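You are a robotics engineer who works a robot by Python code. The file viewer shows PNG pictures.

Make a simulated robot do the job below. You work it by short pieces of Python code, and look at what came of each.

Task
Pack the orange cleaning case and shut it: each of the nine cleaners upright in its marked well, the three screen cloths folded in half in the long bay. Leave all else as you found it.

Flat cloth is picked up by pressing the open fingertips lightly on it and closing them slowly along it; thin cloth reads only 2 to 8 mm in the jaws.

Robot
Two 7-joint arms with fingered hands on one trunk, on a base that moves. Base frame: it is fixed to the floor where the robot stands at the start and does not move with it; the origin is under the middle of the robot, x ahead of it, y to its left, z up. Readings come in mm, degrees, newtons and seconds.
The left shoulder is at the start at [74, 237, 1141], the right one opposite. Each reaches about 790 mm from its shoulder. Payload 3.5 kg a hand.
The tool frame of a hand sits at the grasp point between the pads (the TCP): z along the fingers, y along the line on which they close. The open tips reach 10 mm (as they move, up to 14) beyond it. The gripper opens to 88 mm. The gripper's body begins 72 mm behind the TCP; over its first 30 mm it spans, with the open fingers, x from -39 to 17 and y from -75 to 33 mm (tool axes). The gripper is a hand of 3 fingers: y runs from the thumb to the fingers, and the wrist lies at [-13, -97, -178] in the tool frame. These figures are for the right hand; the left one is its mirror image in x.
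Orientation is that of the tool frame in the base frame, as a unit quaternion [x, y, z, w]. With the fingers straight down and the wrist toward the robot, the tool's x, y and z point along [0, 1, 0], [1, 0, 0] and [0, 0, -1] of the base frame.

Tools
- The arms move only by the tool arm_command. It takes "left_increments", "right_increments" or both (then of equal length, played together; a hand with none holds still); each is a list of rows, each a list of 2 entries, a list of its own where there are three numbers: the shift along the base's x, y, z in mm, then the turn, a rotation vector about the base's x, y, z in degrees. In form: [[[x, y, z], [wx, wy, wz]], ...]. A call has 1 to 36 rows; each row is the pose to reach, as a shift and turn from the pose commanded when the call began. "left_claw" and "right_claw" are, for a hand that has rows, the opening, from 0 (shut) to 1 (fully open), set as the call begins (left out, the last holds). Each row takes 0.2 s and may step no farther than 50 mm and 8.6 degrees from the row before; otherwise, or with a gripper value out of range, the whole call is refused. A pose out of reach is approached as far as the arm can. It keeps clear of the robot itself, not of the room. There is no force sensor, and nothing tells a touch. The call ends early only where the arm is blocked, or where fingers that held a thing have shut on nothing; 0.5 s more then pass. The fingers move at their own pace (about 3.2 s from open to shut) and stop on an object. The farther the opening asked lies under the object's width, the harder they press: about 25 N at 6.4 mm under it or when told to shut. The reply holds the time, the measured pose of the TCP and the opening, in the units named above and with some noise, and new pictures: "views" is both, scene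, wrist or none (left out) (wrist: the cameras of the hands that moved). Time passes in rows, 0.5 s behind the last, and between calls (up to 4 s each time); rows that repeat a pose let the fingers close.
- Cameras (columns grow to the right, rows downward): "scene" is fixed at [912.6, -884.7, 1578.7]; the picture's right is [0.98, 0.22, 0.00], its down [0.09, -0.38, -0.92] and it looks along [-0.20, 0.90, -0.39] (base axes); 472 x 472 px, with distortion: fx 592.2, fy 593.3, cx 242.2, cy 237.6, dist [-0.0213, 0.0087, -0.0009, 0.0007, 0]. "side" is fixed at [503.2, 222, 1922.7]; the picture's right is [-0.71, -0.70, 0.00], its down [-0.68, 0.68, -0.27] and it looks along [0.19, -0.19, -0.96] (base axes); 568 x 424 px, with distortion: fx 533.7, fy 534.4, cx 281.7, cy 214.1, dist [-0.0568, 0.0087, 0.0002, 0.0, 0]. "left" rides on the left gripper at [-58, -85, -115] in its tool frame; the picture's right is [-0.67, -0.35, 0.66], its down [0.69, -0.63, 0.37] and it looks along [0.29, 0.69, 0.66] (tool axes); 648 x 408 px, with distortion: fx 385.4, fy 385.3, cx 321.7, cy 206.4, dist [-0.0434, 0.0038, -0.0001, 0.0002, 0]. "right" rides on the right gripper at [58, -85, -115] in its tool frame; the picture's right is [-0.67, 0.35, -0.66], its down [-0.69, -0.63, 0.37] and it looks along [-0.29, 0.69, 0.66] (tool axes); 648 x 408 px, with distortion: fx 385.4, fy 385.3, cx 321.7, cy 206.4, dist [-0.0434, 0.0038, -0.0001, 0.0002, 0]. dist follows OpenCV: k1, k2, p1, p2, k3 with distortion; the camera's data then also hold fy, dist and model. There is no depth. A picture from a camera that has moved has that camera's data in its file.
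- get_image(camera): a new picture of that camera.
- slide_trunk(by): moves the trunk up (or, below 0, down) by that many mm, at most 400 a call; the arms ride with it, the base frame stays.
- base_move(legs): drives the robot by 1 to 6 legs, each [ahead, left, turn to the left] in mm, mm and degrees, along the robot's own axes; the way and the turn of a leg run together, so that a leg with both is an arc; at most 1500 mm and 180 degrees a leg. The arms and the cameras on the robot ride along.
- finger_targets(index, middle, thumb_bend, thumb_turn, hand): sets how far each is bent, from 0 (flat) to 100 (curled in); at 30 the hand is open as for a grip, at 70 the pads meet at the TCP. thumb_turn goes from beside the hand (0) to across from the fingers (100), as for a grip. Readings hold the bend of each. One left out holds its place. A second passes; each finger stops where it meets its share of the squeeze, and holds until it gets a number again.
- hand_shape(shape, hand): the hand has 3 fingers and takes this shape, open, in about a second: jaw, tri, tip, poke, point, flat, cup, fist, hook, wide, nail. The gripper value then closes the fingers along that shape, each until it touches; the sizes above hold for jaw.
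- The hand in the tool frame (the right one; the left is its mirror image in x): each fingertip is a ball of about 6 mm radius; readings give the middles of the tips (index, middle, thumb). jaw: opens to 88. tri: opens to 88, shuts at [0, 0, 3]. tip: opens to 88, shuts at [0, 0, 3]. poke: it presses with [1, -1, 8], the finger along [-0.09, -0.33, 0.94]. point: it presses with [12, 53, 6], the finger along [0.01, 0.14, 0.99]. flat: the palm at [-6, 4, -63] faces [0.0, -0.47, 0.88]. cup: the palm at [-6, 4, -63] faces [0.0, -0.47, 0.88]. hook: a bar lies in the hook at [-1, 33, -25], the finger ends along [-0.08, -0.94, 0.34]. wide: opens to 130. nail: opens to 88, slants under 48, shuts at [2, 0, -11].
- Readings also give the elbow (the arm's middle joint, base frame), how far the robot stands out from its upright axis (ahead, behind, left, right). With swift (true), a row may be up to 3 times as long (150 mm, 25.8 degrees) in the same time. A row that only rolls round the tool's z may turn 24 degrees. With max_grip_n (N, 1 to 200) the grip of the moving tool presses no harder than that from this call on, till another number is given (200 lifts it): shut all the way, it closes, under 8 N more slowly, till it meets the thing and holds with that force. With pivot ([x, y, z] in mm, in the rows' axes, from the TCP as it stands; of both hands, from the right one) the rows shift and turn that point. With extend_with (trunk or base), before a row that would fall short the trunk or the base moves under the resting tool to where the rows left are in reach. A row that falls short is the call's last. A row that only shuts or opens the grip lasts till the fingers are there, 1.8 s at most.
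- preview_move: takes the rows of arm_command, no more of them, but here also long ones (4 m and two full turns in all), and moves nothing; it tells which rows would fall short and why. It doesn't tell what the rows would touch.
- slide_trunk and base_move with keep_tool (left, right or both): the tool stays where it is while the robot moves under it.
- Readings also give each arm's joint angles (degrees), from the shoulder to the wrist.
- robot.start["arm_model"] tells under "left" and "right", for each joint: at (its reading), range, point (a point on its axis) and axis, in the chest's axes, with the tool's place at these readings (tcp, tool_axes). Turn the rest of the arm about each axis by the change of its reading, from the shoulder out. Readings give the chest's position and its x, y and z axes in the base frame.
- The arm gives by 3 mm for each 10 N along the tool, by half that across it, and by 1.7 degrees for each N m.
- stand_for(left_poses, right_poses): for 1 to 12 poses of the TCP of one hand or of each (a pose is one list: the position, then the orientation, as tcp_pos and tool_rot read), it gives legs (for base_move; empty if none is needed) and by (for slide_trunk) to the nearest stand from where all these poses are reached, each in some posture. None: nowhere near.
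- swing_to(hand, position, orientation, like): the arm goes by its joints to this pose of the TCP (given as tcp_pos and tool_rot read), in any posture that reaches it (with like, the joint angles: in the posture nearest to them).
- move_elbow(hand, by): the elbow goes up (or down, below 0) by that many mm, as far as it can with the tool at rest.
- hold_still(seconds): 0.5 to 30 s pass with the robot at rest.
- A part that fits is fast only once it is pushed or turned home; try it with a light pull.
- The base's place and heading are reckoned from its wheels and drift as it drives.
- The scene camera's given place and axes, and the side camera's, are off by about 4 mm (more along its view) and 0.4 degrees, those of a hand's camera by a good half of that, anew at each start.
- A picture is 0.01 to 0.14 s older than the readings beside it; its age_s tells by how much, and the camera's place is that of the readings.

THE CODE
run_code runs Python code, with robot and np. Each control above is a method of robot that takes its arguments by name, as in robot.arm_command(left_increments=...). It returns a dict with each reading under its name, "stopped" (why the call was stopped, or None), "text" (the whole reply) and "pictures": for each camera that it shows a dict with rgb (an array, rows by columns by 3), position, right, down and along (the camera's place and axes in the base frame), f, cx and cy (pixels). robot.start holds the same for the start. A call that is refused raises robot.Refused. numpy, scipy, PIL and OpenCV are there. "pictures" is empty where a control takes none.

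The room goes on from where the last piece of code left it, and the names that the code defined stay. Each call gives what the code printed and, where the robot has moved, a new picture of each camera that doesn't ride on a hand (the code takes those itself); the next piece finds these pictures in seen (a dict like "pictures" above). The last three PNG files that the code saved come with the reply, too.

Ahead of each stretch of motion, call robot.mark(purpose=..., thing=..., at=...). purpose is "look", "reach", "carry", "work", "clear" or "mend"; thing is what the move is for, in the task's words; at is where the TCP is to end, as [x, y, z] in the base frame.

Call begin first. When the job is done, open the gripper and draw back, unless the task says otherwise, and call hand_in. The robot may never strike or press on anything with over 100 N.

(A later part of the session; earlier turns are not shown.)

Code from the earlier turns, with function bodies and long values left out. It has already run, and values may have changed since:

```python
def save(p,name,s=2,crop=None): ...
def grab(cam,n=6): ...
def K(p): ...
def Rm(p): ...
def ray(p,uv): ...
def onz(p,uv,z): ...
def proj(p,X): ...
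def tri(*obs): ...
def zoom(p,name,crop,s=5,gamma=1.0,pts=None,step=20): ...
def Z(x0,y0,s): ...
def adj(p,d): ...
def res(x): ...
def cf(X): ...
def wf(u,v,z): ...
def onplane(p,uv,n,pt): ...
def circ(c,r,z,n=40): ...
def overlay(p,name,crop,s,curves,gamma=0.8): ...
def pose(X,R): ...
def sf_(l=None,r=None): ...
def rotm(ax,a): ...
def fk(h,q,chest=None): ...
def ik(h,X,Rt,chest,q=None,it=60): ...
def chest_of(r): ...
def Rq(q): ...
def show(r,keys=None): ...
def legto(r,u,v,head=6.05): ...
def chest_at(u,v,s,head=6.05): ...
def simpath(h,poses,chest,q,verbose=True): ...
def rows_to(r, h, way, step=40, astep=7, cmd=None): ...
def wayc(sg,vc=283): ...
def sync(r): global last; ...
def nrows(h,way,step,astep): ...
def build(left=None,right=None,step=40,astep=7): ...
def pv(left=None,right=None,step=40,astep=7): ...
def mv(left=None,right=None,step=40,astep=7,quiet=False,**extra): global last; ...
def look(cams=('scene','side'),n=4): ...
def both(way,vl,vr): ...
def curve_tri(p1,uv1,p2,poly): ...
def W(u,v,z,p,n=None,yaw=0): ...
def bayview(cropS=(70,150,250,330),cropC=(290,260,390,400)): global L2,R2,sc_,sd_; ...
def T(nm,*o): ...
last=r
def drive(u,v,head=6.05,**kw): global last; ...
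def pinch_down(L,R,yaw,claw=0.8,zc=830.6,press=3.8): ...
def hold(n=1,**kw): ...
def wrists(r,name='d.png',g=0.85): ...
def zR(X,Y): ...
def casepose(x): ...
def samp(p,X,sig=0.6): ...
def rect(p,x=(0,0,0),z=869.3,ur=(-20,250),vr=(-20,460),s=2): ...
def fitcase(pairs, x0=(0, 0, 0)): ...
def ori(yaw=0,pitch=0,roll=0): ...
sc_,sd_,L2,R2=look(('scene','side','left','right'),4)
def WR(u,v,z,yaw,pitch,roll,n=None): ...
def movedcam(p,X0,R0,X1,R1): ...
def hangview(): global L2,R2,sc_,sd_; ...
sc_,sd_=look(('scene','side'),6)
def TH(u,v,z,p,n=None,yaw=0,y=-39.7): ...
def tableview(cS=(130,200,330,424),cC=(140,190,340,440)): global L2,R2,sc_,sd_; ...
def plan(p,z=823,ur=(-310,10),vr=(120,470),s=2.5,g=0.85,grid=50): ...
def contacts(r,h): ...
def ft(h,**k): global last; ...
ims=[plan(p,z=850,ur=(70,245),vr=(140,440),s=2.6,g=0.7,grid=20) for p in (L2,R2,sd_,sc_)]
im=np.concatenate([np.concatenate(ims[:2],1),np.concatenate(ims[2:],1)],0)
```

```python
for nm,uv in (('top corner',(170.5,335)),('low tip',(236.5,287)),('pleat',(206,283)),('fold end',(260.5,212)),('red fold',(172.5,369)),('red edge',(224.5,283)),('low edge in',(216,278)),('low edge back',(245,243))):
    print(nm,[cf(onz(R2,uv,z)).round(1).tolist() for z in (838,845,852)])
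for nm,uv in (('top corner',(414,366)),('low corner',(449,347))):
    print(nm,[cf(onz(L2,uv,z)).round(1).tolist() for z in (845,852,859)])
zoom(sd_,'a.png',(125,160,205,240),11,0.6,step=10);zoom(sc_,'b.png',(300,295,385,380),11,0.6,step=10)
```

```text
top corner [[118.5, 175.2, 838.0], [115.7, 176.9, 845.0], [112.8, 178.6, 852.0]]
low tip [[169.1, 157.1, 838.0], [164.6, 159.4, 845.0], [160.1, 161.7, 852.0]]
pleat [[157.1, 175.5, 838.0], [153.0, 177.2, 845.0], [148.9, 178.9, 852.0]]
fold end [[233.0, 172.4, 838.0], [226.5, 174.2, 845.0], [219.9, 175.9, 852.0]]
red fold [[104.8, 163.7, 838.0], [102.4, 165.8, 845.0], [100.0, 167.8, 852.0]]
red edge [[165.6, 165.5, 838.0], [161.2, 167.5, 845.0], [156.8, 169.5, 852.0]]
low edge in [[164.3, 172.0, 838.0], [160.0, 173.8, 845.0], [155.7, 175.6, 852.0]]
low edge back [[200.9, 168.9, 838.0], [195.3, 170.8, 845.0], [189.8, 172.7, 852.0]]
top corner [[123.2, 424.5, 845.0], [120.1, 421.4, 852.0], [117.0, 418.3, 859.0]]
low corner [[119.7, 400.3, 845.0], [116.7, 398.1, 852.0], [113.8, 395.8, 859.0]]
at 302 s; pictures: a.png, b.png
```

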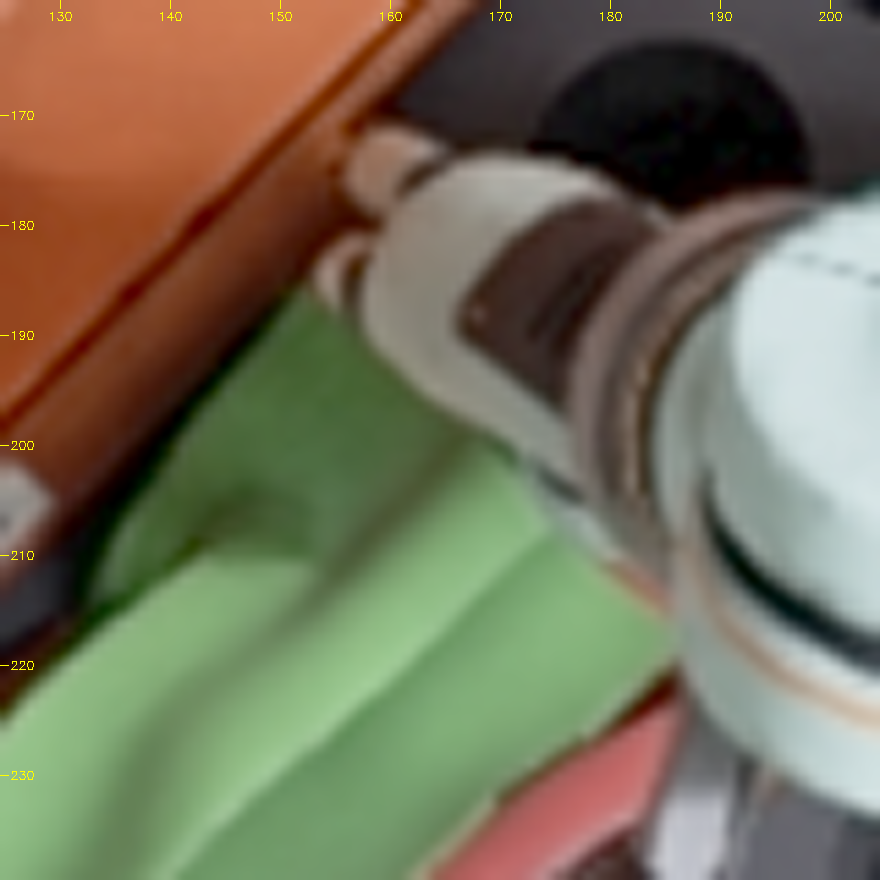

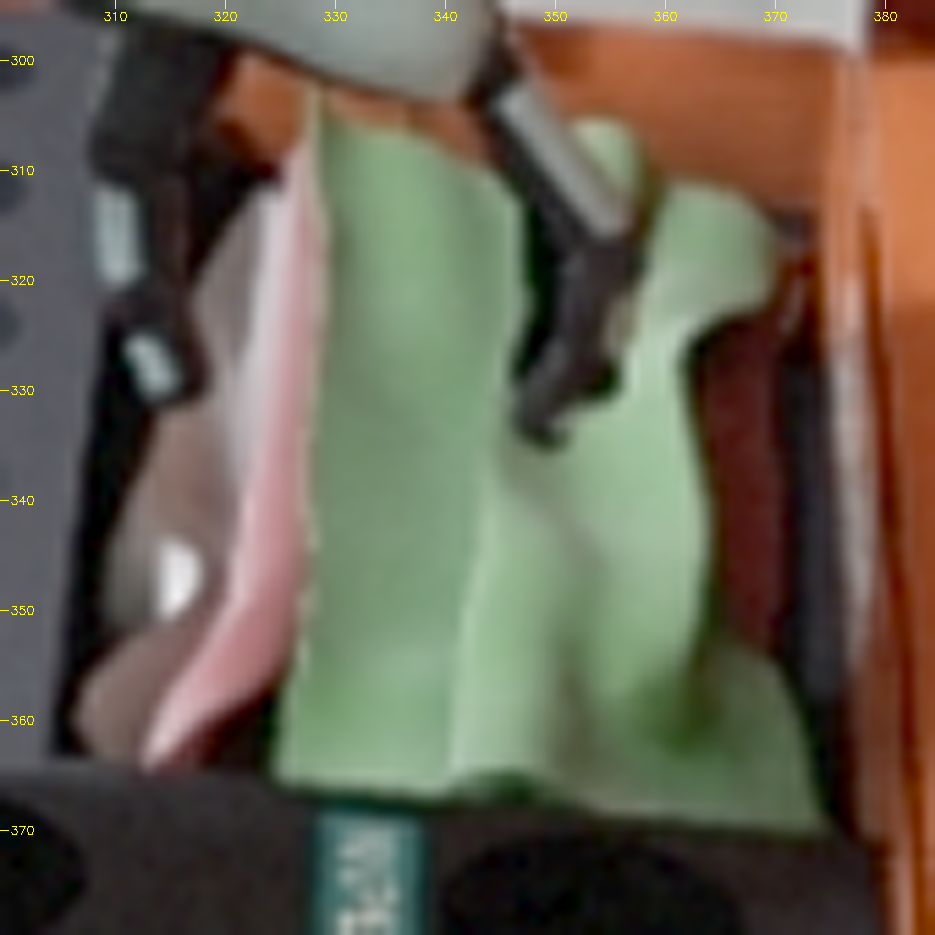

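```python
robot.mark(purpose='mend',thing='green screen cloth',at=[float(x) for x in wf(168,378,856)])
ft('left',index=32,middle=32,thumb_bend=90)
print(last['left_gripper_width'])
bayview()
```

```text
left None [32.0, 32.0, 100.0, 82.0] [[-4.4, 46.9, 3.3], [8.9, 46.7, 3.5], [-4.9, 21.8, -15.2]] [125.3 391.9 945. ] [ 0.3 -0.   0. ]
16.0
at 304 s; pictures: scene, side, b.png, a.png, c.png
```

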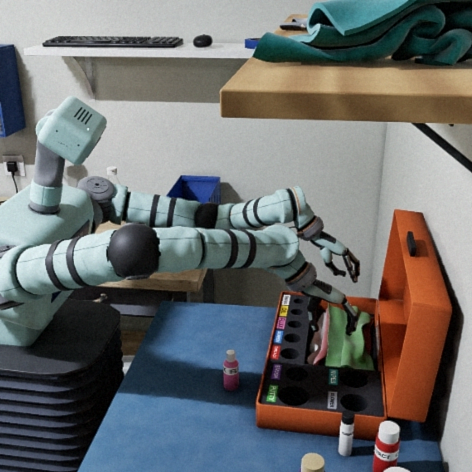

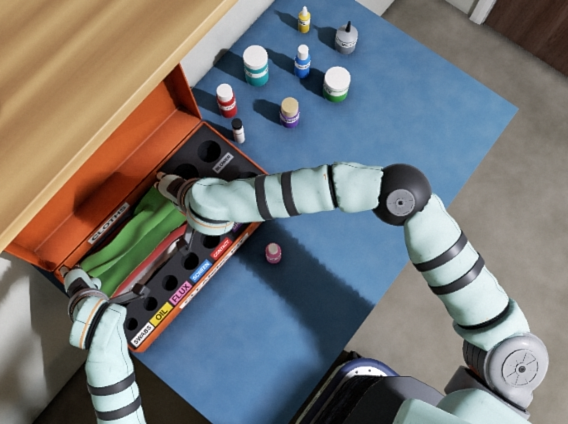

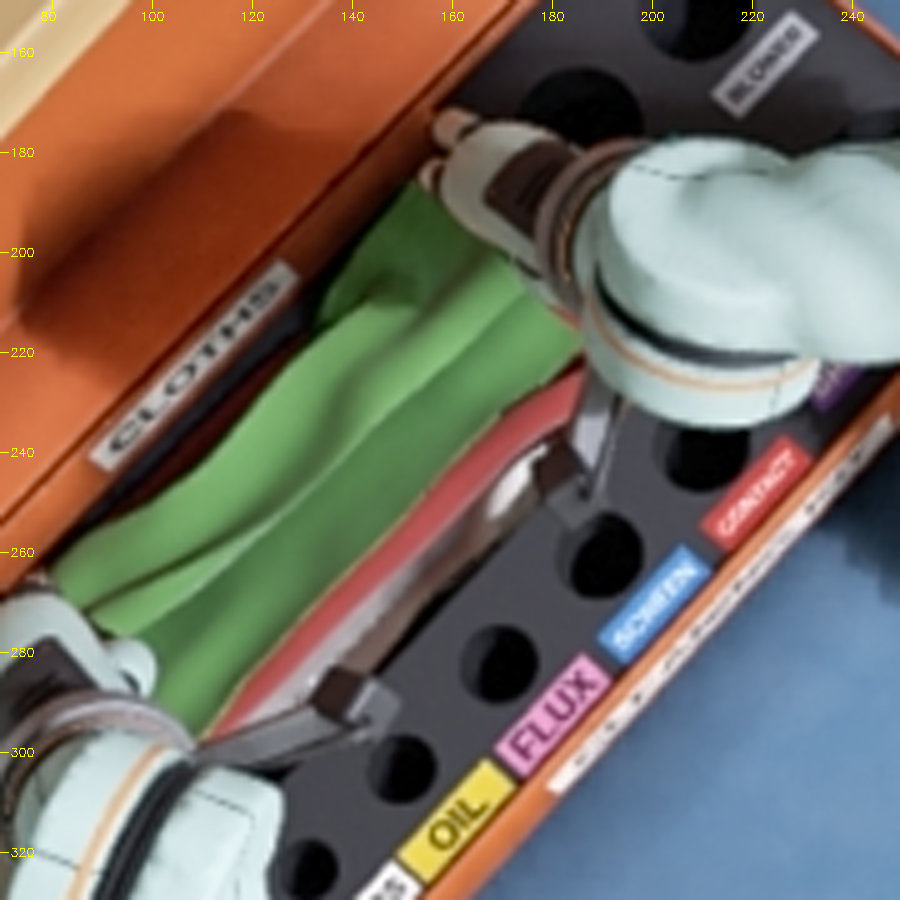

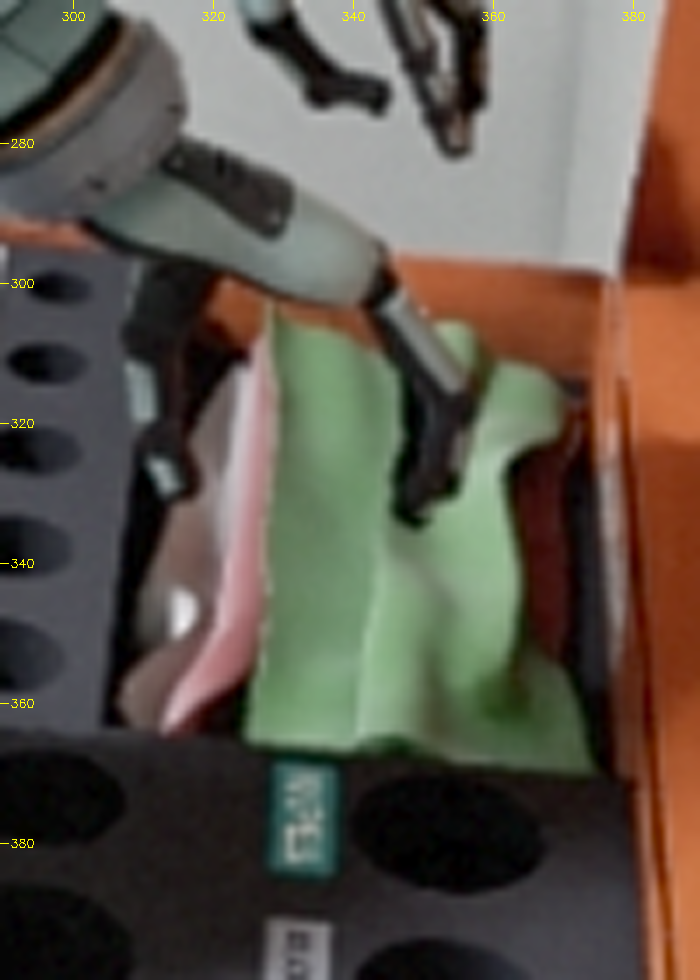

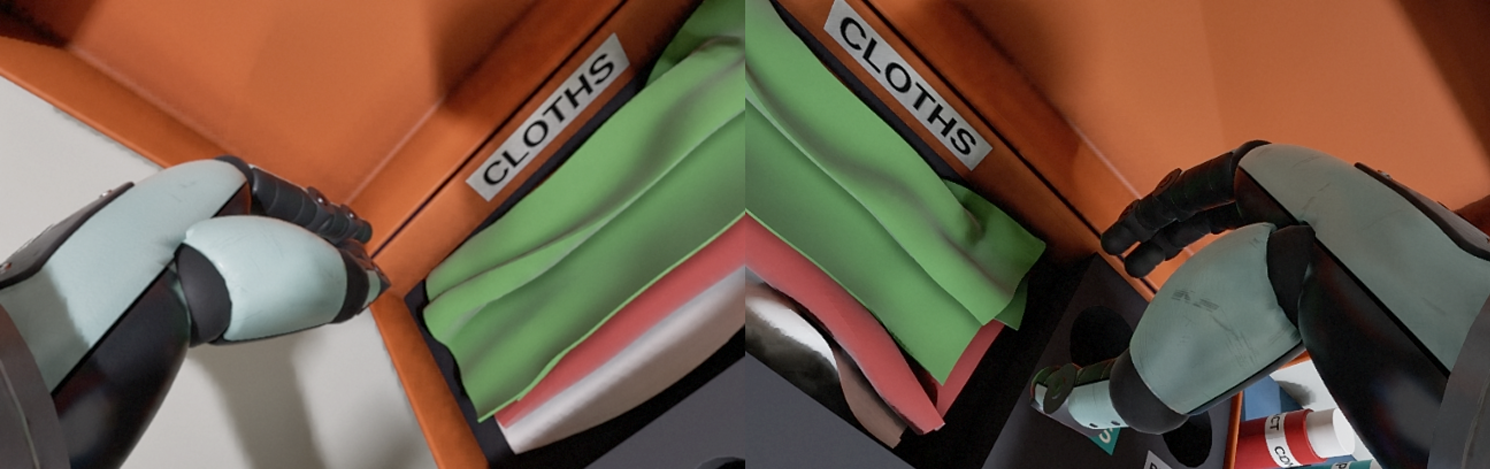

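```python
ft('left',index=32,middle=32,thumb_bend=79)
ft('right',index=57,middle=57,thumb_bend=57)
r=mv([W(165,374,885,8,2,yaw=-3),W(170,373,868,8,1,yaw=-3)],[W(175,205,885,2,2,yaw=3),W(180,206,868,2,1,yaw=3)])
for h in('left','right'):
    Rr=Rq(last[h+'_tool_rot']);print(h,[cf(np.array(last[h+'_tcp_pos'])+Rr.apply(t)).tolist() for t in last[h+'_fingertips']])
bayview()
```

```text
left None [32.0, 32.0, 80.0, 100.0] [[-4.4, 46.9, 3.3], [8.9, 46.7, 3.5], [-0.5, 5.6, -2.9]] [125.2 392.1 945. ] [0.2 0.2 0. ]
right None [56.0, 56.0, 55.0, 100.0] [[4.3, 21.5, 3.1], [-8.6, 20.0, 2.8], [0.2, -22.4, 2.6]] [124.7 169.6 944.4] [-0.3 -0.4 -0.6]
left t 308.0 at [170.7 373.4 868.3] err [0.7 0.4 0.3] rot [ 0.  -0.   0.2] w 25.0 tips [[-4.4, 46.9, 3.3], [8.9, 46.7, 3.5], [-3.9, 8.5, -3.4]] q [ 86.  22. -37.  48.  52. -73.  52.]
right t 308.0 at [179.6 206.2 868.6] err [-0.4  0.2  0.6] rot [ 0.1 -0.1 -0.2] w 29.2 tips [[4.3, 21.5, 3.1], [-8.6, 20.0, 2.8], [0.2, -22.4, 2.6]] q [ 109.   25. -103.   37. -103.   54. -151.]
left [[217.4, 366.7, 871.6], [217.9, 380.0, 871.4], [178.5, 369.1, 872.9]]
right [[200.9, 211.6, 866.3], [200.1, 198.6, 866.5], [157.3, 205.3, 865.2]]
at 308 s; pictures: scene, side, b.png, a.png, c.png
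```

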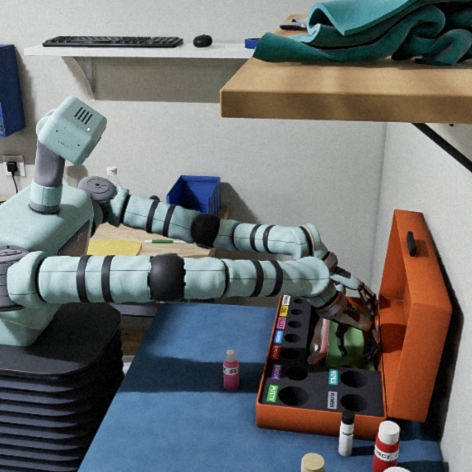

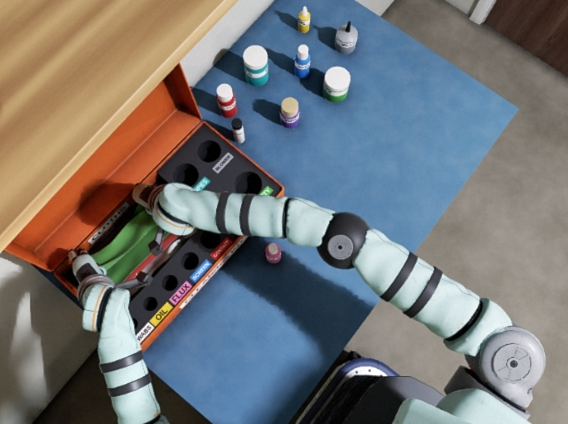

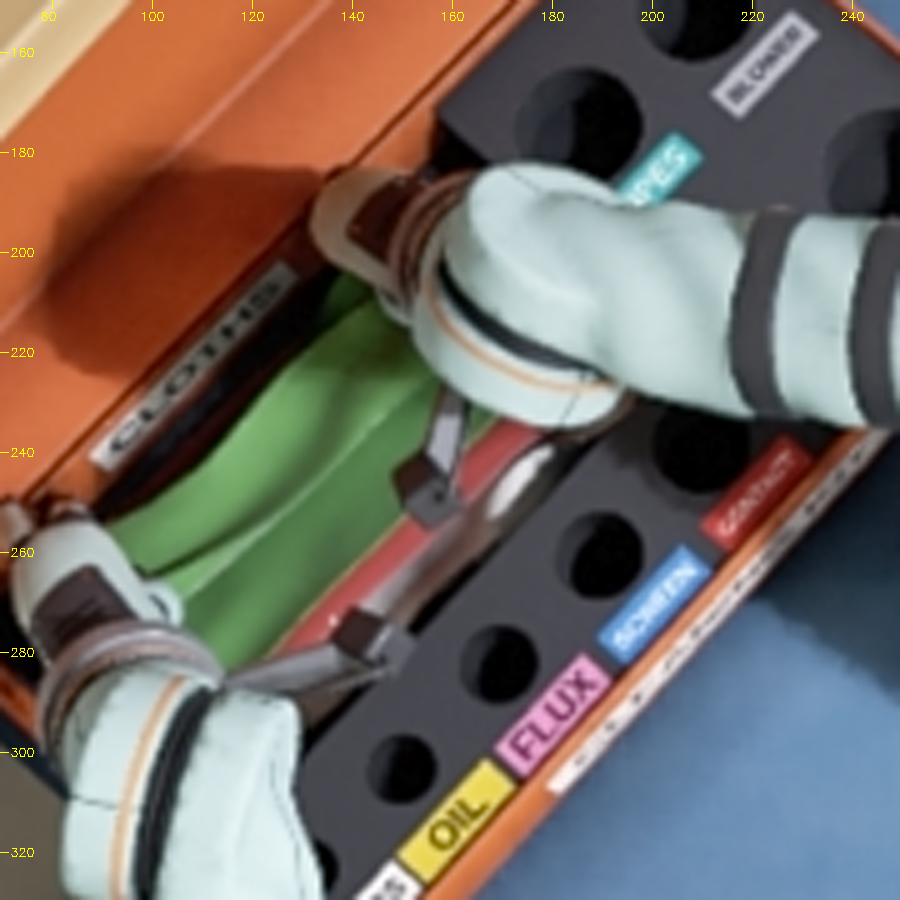

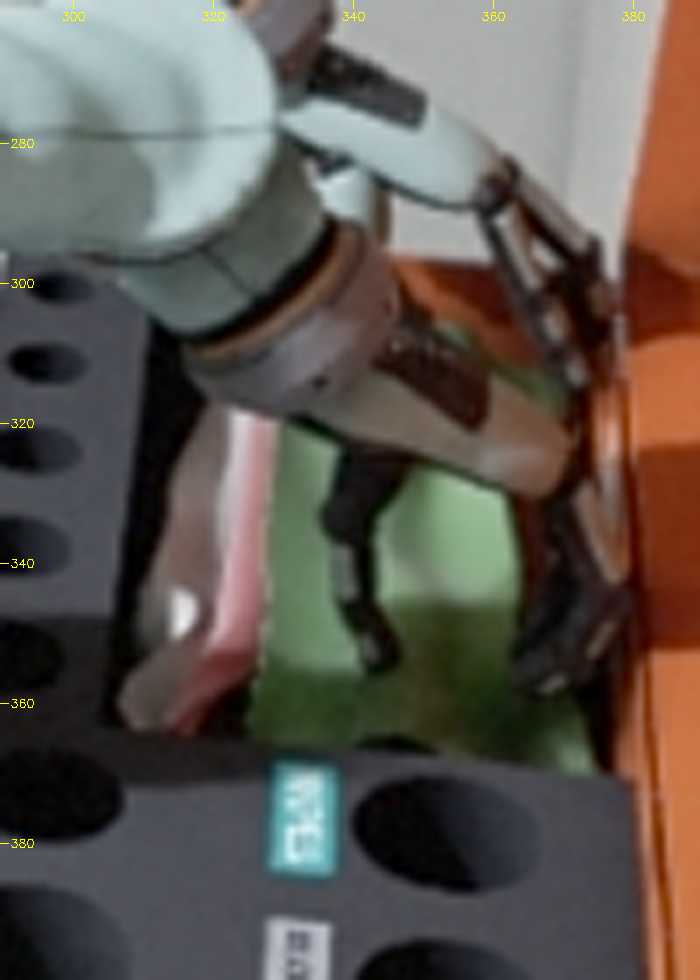

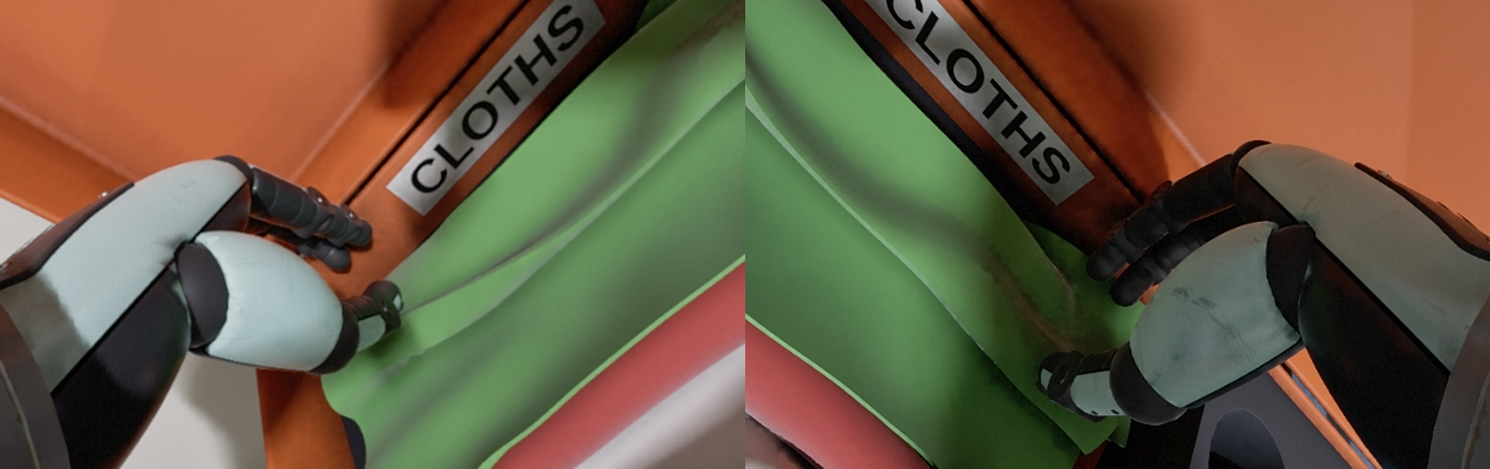

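```python
def onv(p,uv,v):
    a=onz(p,uv,800.);b=onz(p,uv,1000.);ca,cb=cf(a),cf(b);t=(v-ca[1])/(cb[1]-ca[1]);return (np.array(ca)+t*(np.array(cb)-np.array(ca))).round(1)
zoom(sc_,'a.png',(345,280,395,372),11,0.55,step=5,pts=proj(sc_,np.array([wf(229,v,876) for v in range(150,440,20)])))
print(onv(sc_,(379.5,346),198),onv(sc_,(377.3,303),380),onv(sc_,(376,314),380))
print(proj(sc_,np.array([wf(229,198,z) for z in (860,876,886)])),proj(sc_,np.array([wf(229,380,z) for z in (860,876,886)])))
```

```text
[227.8 198.  893.7] [230.5 380.  893.5] [230.2 380.  863.8]
[[378.57857925 359.70485165]
 [379.28709154 353.25444507]
 [379.73343128 349.18812766]] [[375.31814556 315.34233081]
 [375.92495164 309.44406623]
 [376.30681747 305.729817  ]]
at 308 s; pictures: a.png
```

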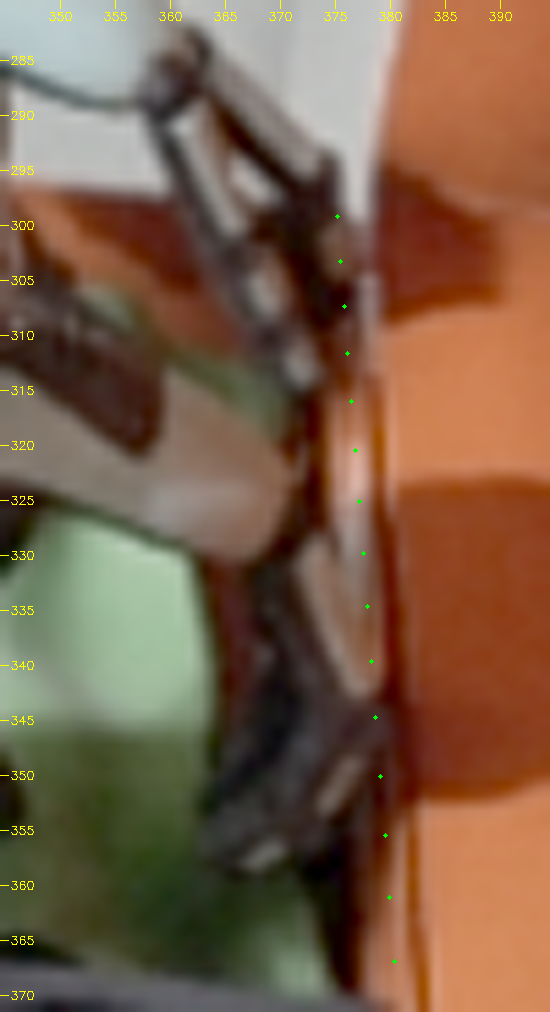

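```python
r=mv([W(166.5,373,860,8,1,yaw=-3),W(166.5,373,852.5,8,1,yaw=-3)],[W(179.5,206,861,1,1,yaw=3),W(179.5,206,854,1,1,yaw=3)])
def tipsw():
    for h in('left','right'):
        Rr=Rq(last[h+'_tool_rot']);print(h,[cf(np.array(last[h+'_tcp_pos'])+Rr.apply(t)).tolist() for t in last[h+'_fingertips']])
tipsw()
ft('left',index=47,middle=47)
ft('right',thumb_bend=71)
tipsw()
bayview()
```

```text
left t 308.9 at [167.5 372.9 852.4] err [ 1.  -0.1 -0.1] rot [ 0.  -0.   0.2] w 25.0 tips [[-4.4, 46.9, 3.3], [8.9, 46.7, 3.5], [-3.9, 8.5, -3.4]] q [ 84.  22. -38.  49.  51. -72.  52.]
right t 308.9 at [179.7 206.1 854.3] err [0.2 0.1 0.3] rot [-0.1  0.  -0.2] w 29.2 tips [[4.3, 21.5, 3.1], [-8.6, 20.0, 2.8], [0.2, -22.4, 2.6]] q [ 108.   23. -102.   33. -102.   54. -154.]
left [[214.1, 366.2, 855.7], [214.6, 379.4, 855.5], [175.2, 368.6, 857.0]]
right [[201.0, 211.4, 851.6], [200.1, 198.5, 851.8], [157.3, 205.2, 851.3]]
left None [40.0, 47.0, 82.0, 100.0] [[-5.1, 38.1, 3.9], [8.8, 31.2, 2.8], [-3.9, 8.5, -3.4]] [167.5 373.  852.5] [1. 0. 0.]
right None [56.0, 56.0, 70.0, 100.0] [[4.3, 21.5, 3.1], [-8.6, 20.0, 2.8], [1.4, -6.2, 1.8]] [179.6 206.2 854.4] [0.1 0.2 0.4]
left [[198.5, 366.5, 853.8], [199.2, 380.2, 854.1], [175.2, 368.7, 857.1]]
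right [[200.9, 211.5, 851.7], [200.0, 198.6, 851.9], [173.3, 207.3, 852.5]]
at 311 s; pictures: scene, side, b.png, a.png, c.png
```

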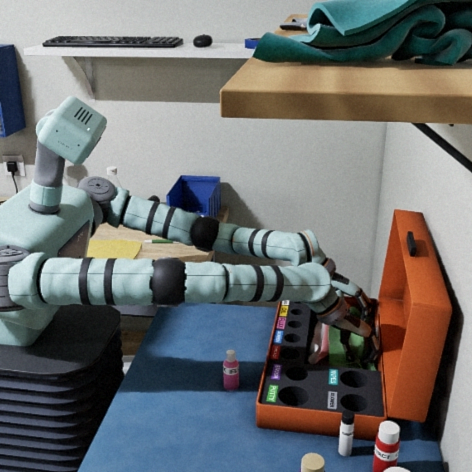

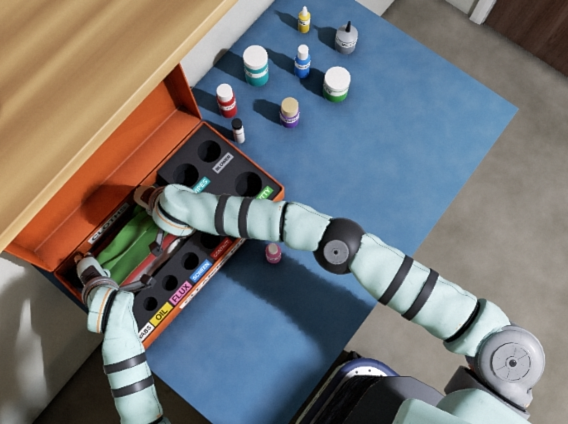

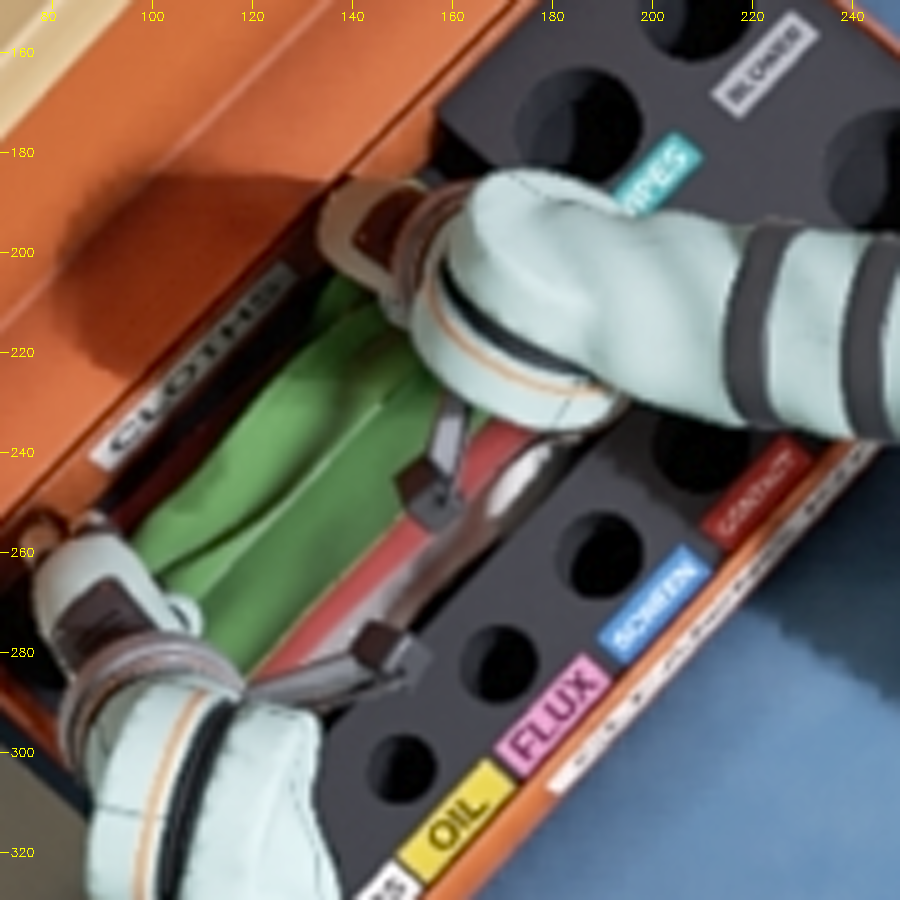

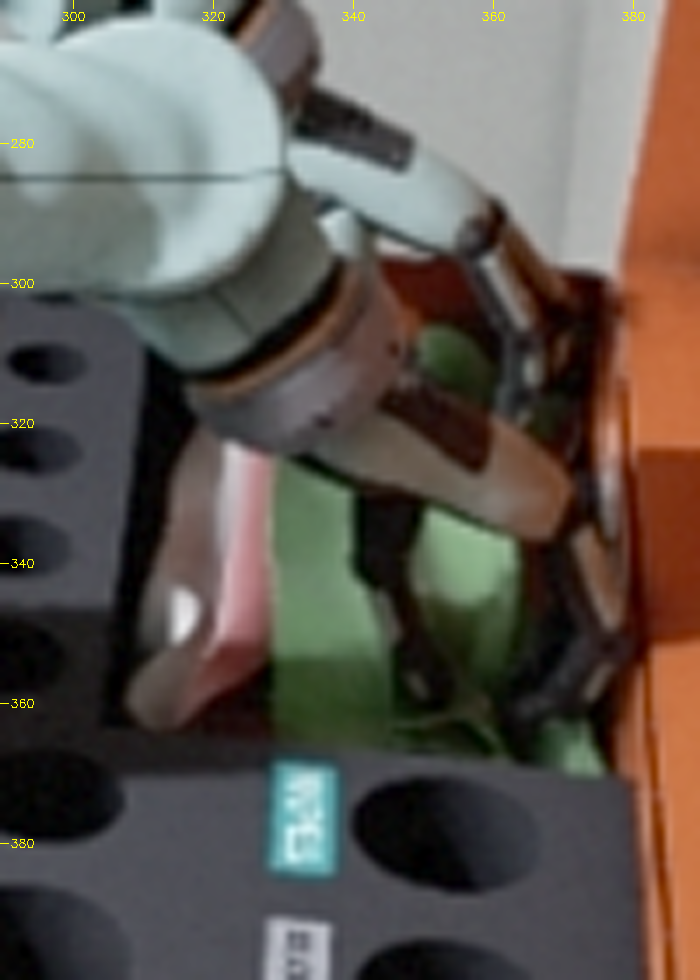

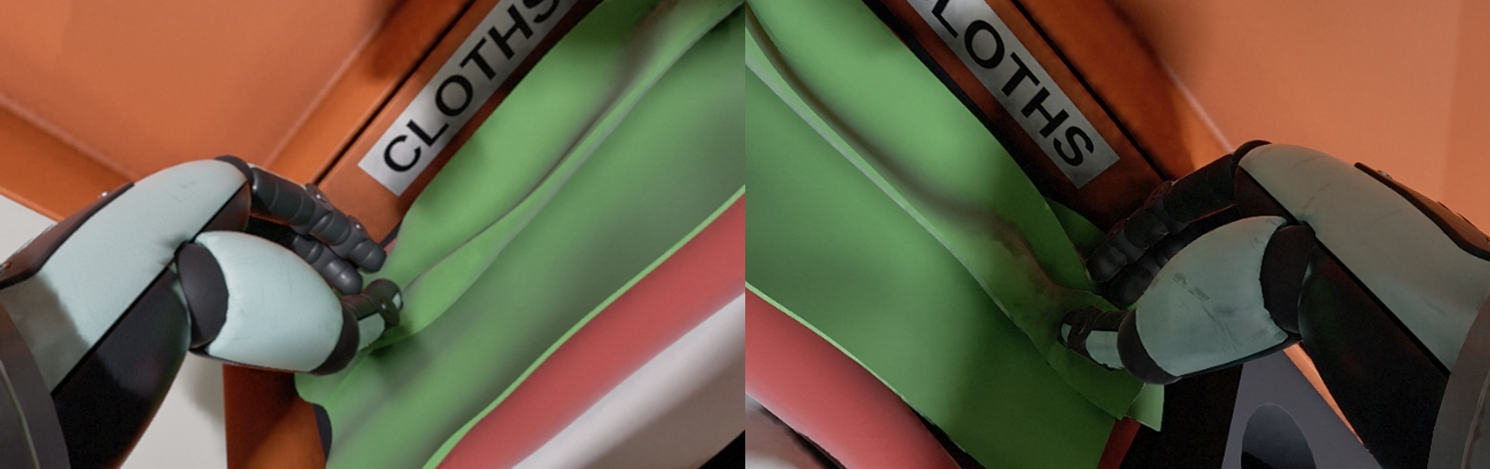

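```python
zoom(L2,'a.png',(250,150,450,350),5,0.55);zoom(R2,'b.png',(220,160,420,400),4.5,0.5);zoom(sc_,'c.png',(335,295,385,375),12,0.5,step=5)
```

```text
at 311 s; pictures: a.png, b.png, c.png
```

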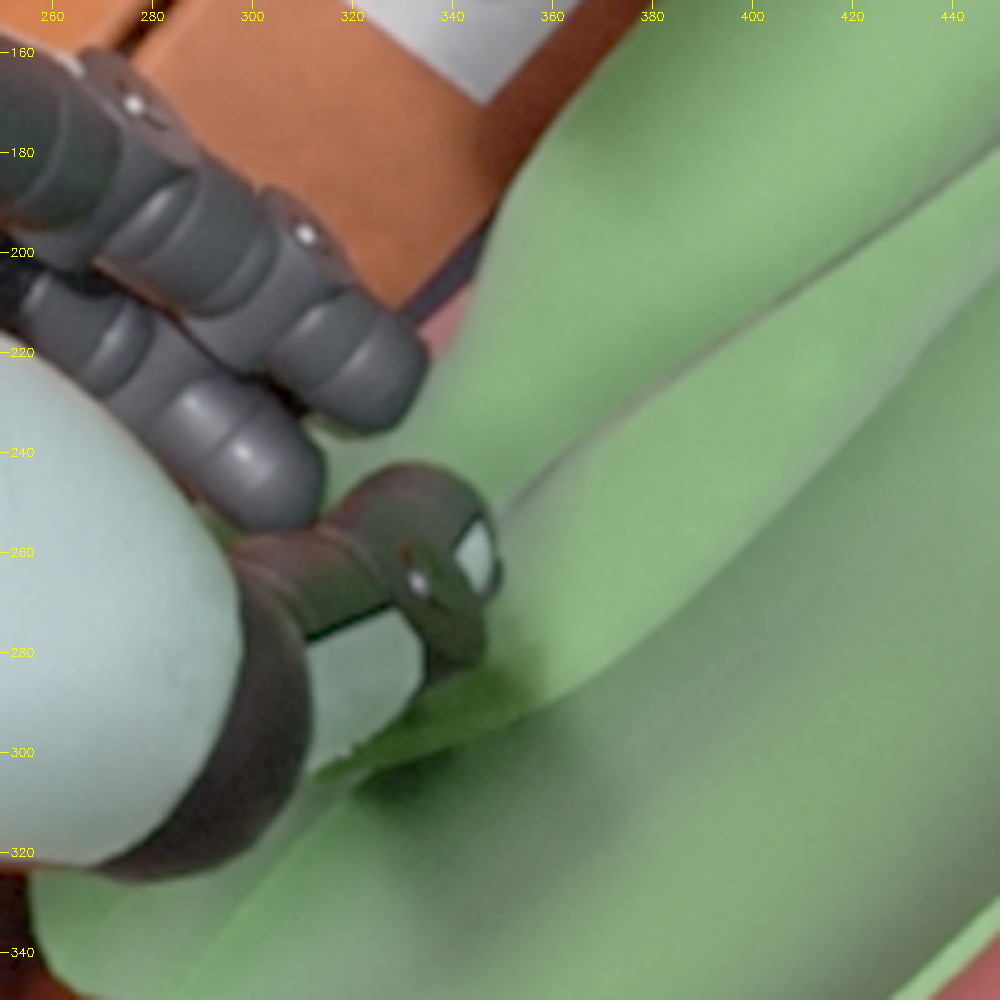

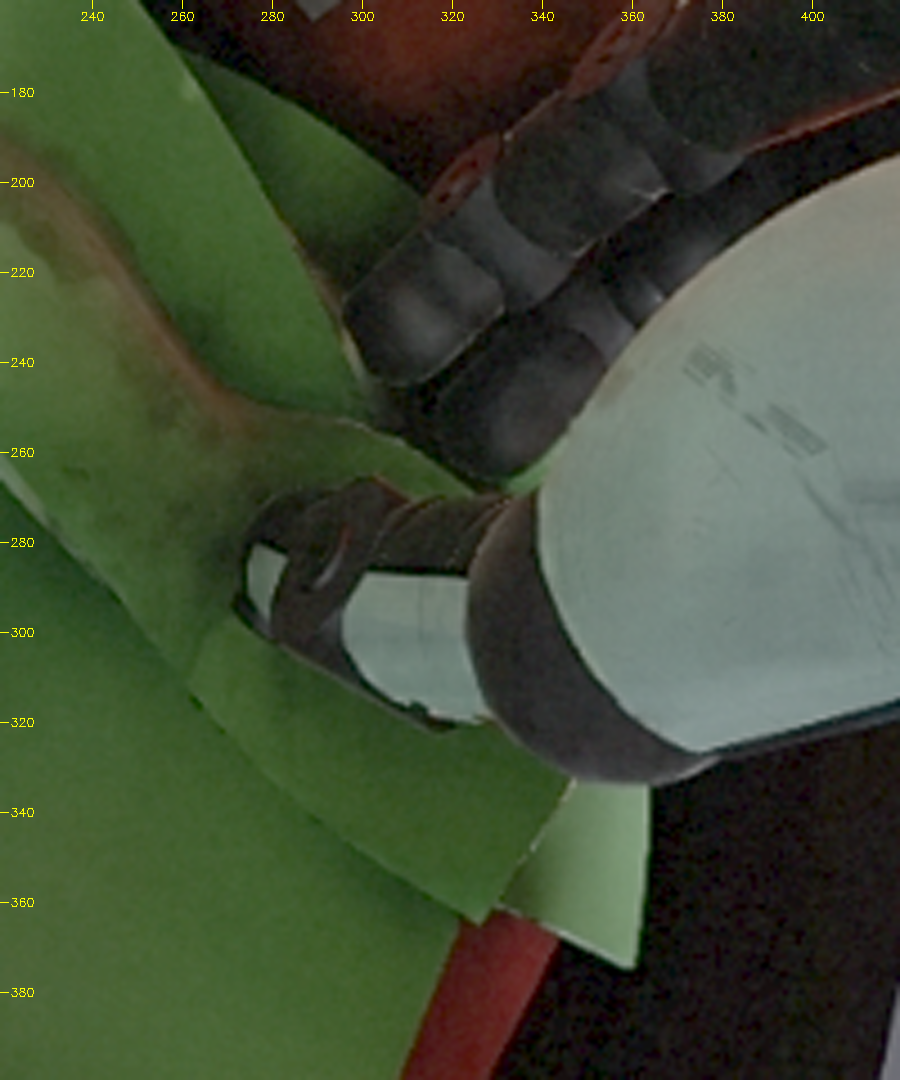

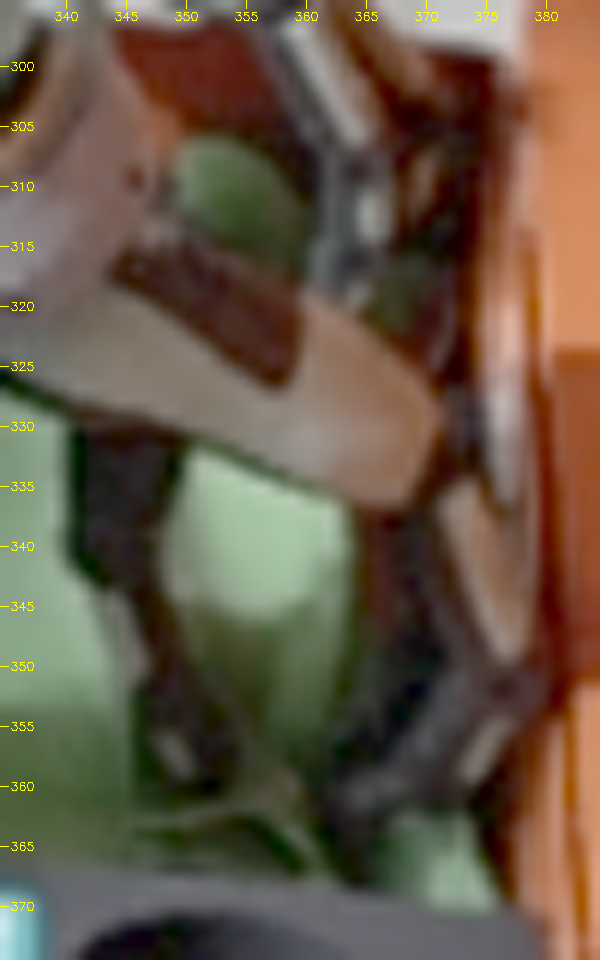

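```python
r=mv([W(166.5,373,850,8,1,yaw=-3)],[W(179.5,206,853.5,1,1,yaw=3)])
ft('left',index=66,middle=66,thumb_bend=81)
ft('right',index=76,middle=76,thumb_bend=74)
tipsw();print(last['left_gripper_width'],last['right_gripper_width'])
bayview()
zoom(L2,'a.png',(250,150,450,350),4,0.55);zoom(R2,'b.png',(220,160,420,400),3.6,0.5);zoom(sc_,'c.png',(300,295,385,375),9,0.5,step=5)
```

```text
left t 311.5 at [167.8 372.7 850.7] err [ 1.3 -0.2  0.7] rot [ 0.  -0.   0.2] w 9.4 tips [[-4.9, 31.1, 3.1], [8.8, 31.2, 2.8], [-3.9, 8.5, -3.4]] q [ 84.  22. -38.  49.  51. -72.  52.]
right t 311.5 at [180.  206.6 853.4] err [ 0.5  0.6 -0.1] rot [-0.1  0.1 -0.2] w 12.5 tips [[4.3, 21.5, 3.1], [-8.6, 20.0, 2.8], [1.4, -6.2, 1.8]] q [ 107.   23. -102.   32. -102.   54. -155.]
left None [61.0, 65.0, 78.0, 100.0] [[-4.3, 14.1, 3.9], [8.9, 11.4, 3.7], [-3.8, 9.3, -4.9]] [167.6 373.4 850.1] [1.1 0.4 0.1]
right None [72.0, 74.0, 69.0, 100.0] [[3.6, 2.6, -0.3], [-7.6, 1.6, -3.8], [2.1, -6.9, 1.6]] [179.9 206.7 854.8] [0.4 0.7 1.3]
left [[181.7, 368.6, 848.3], [179.7, 381.9, 848.1], [175.8, 369.3, 856.3]]
right [[182.3, 210.4, 855.1], [181.8, 199.2, 858.6], [172.9, 208.4, 853.1]]
0.0 0.0
at 314 s; pictures: scene, side, a.png, b.png, c.png
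```

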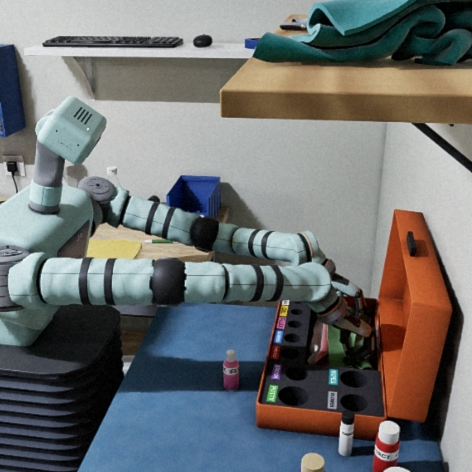

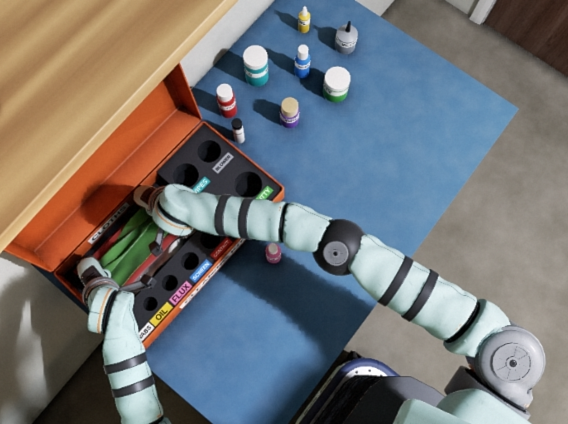

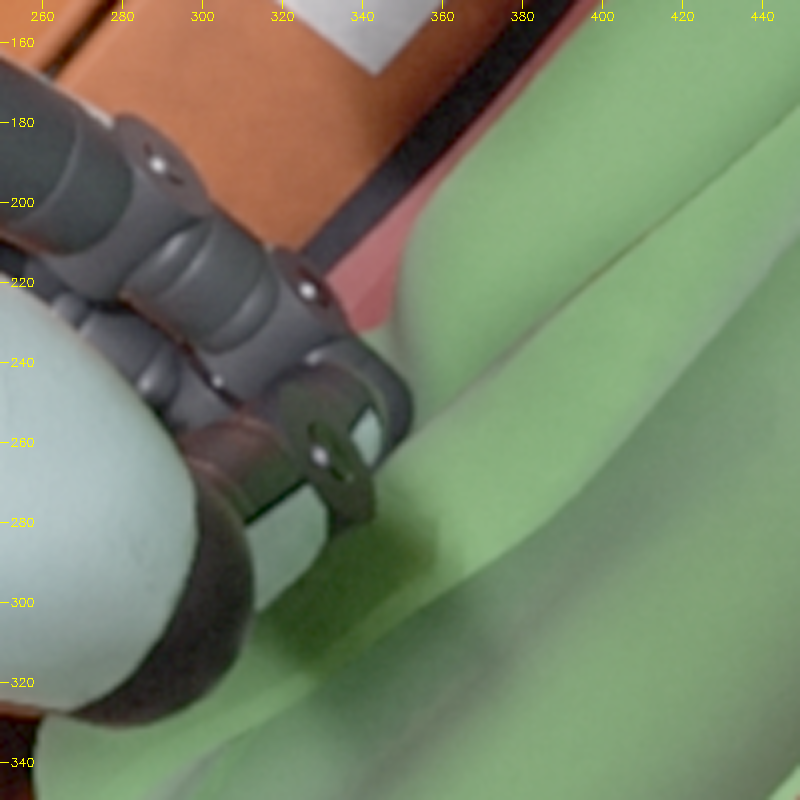

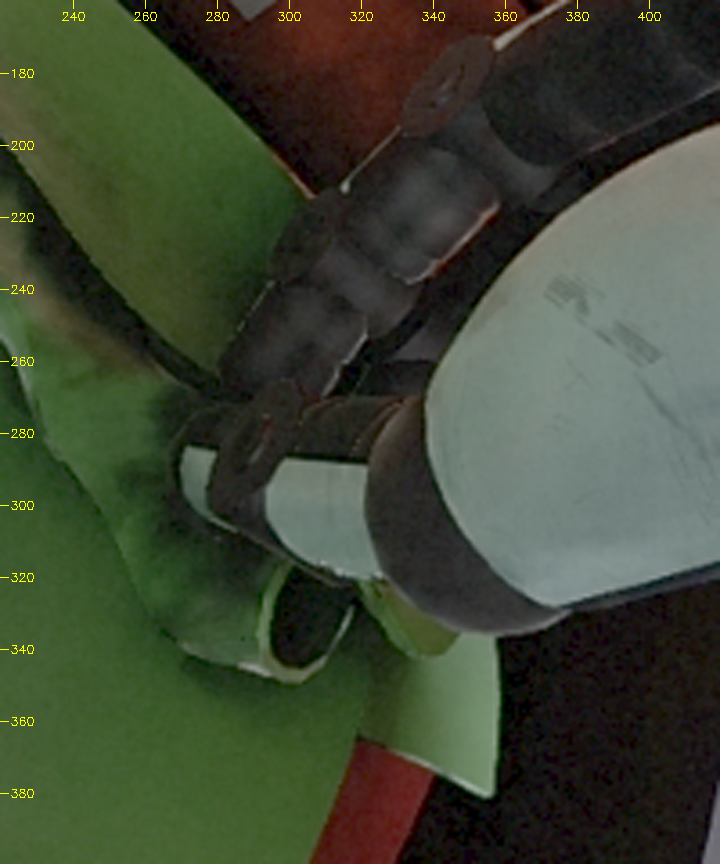

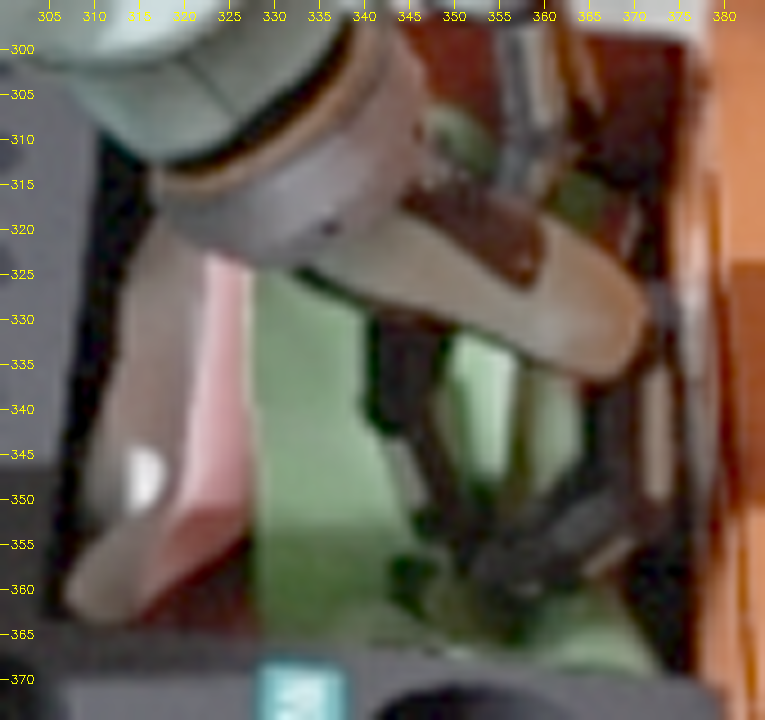

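```python
r=mv([W(165,373,858,8,1,yaw=-3),W(163,373,866,8,1,yaw=-3)],[W(178,206,861,1,1,yaw=3),W(176,206,869,1,1,yaw=3)])
bayview()
```

```text
left t 315.3 at [163.3 373.3 865.7] err [ 0.3  0.3 -0.3] rot [ 0.  -0.   0.2] w 0.0 tips [[-4.3, 14.1, 3.9], [8.9, 9.5, 3.9], [-3.8, 7.8, -3.7]] q [ 84.  23. -37.  52.  52. -75.  54.]
right t 315.3 at [175.7 206.4 869.3] err [-0.3  0.4  0.3] rot [-0.1  0.  -0.2] w 0.0 tips [[5.9, 0.3, -2.5], [-8.0, -3.2, -5.7], [2.2, -8.0, 2.6]] q [ 110.   26. -103.   37. -103.   55. -152.]
at 315 s; pictures: scene, side, b.png, a.png, c.png
```

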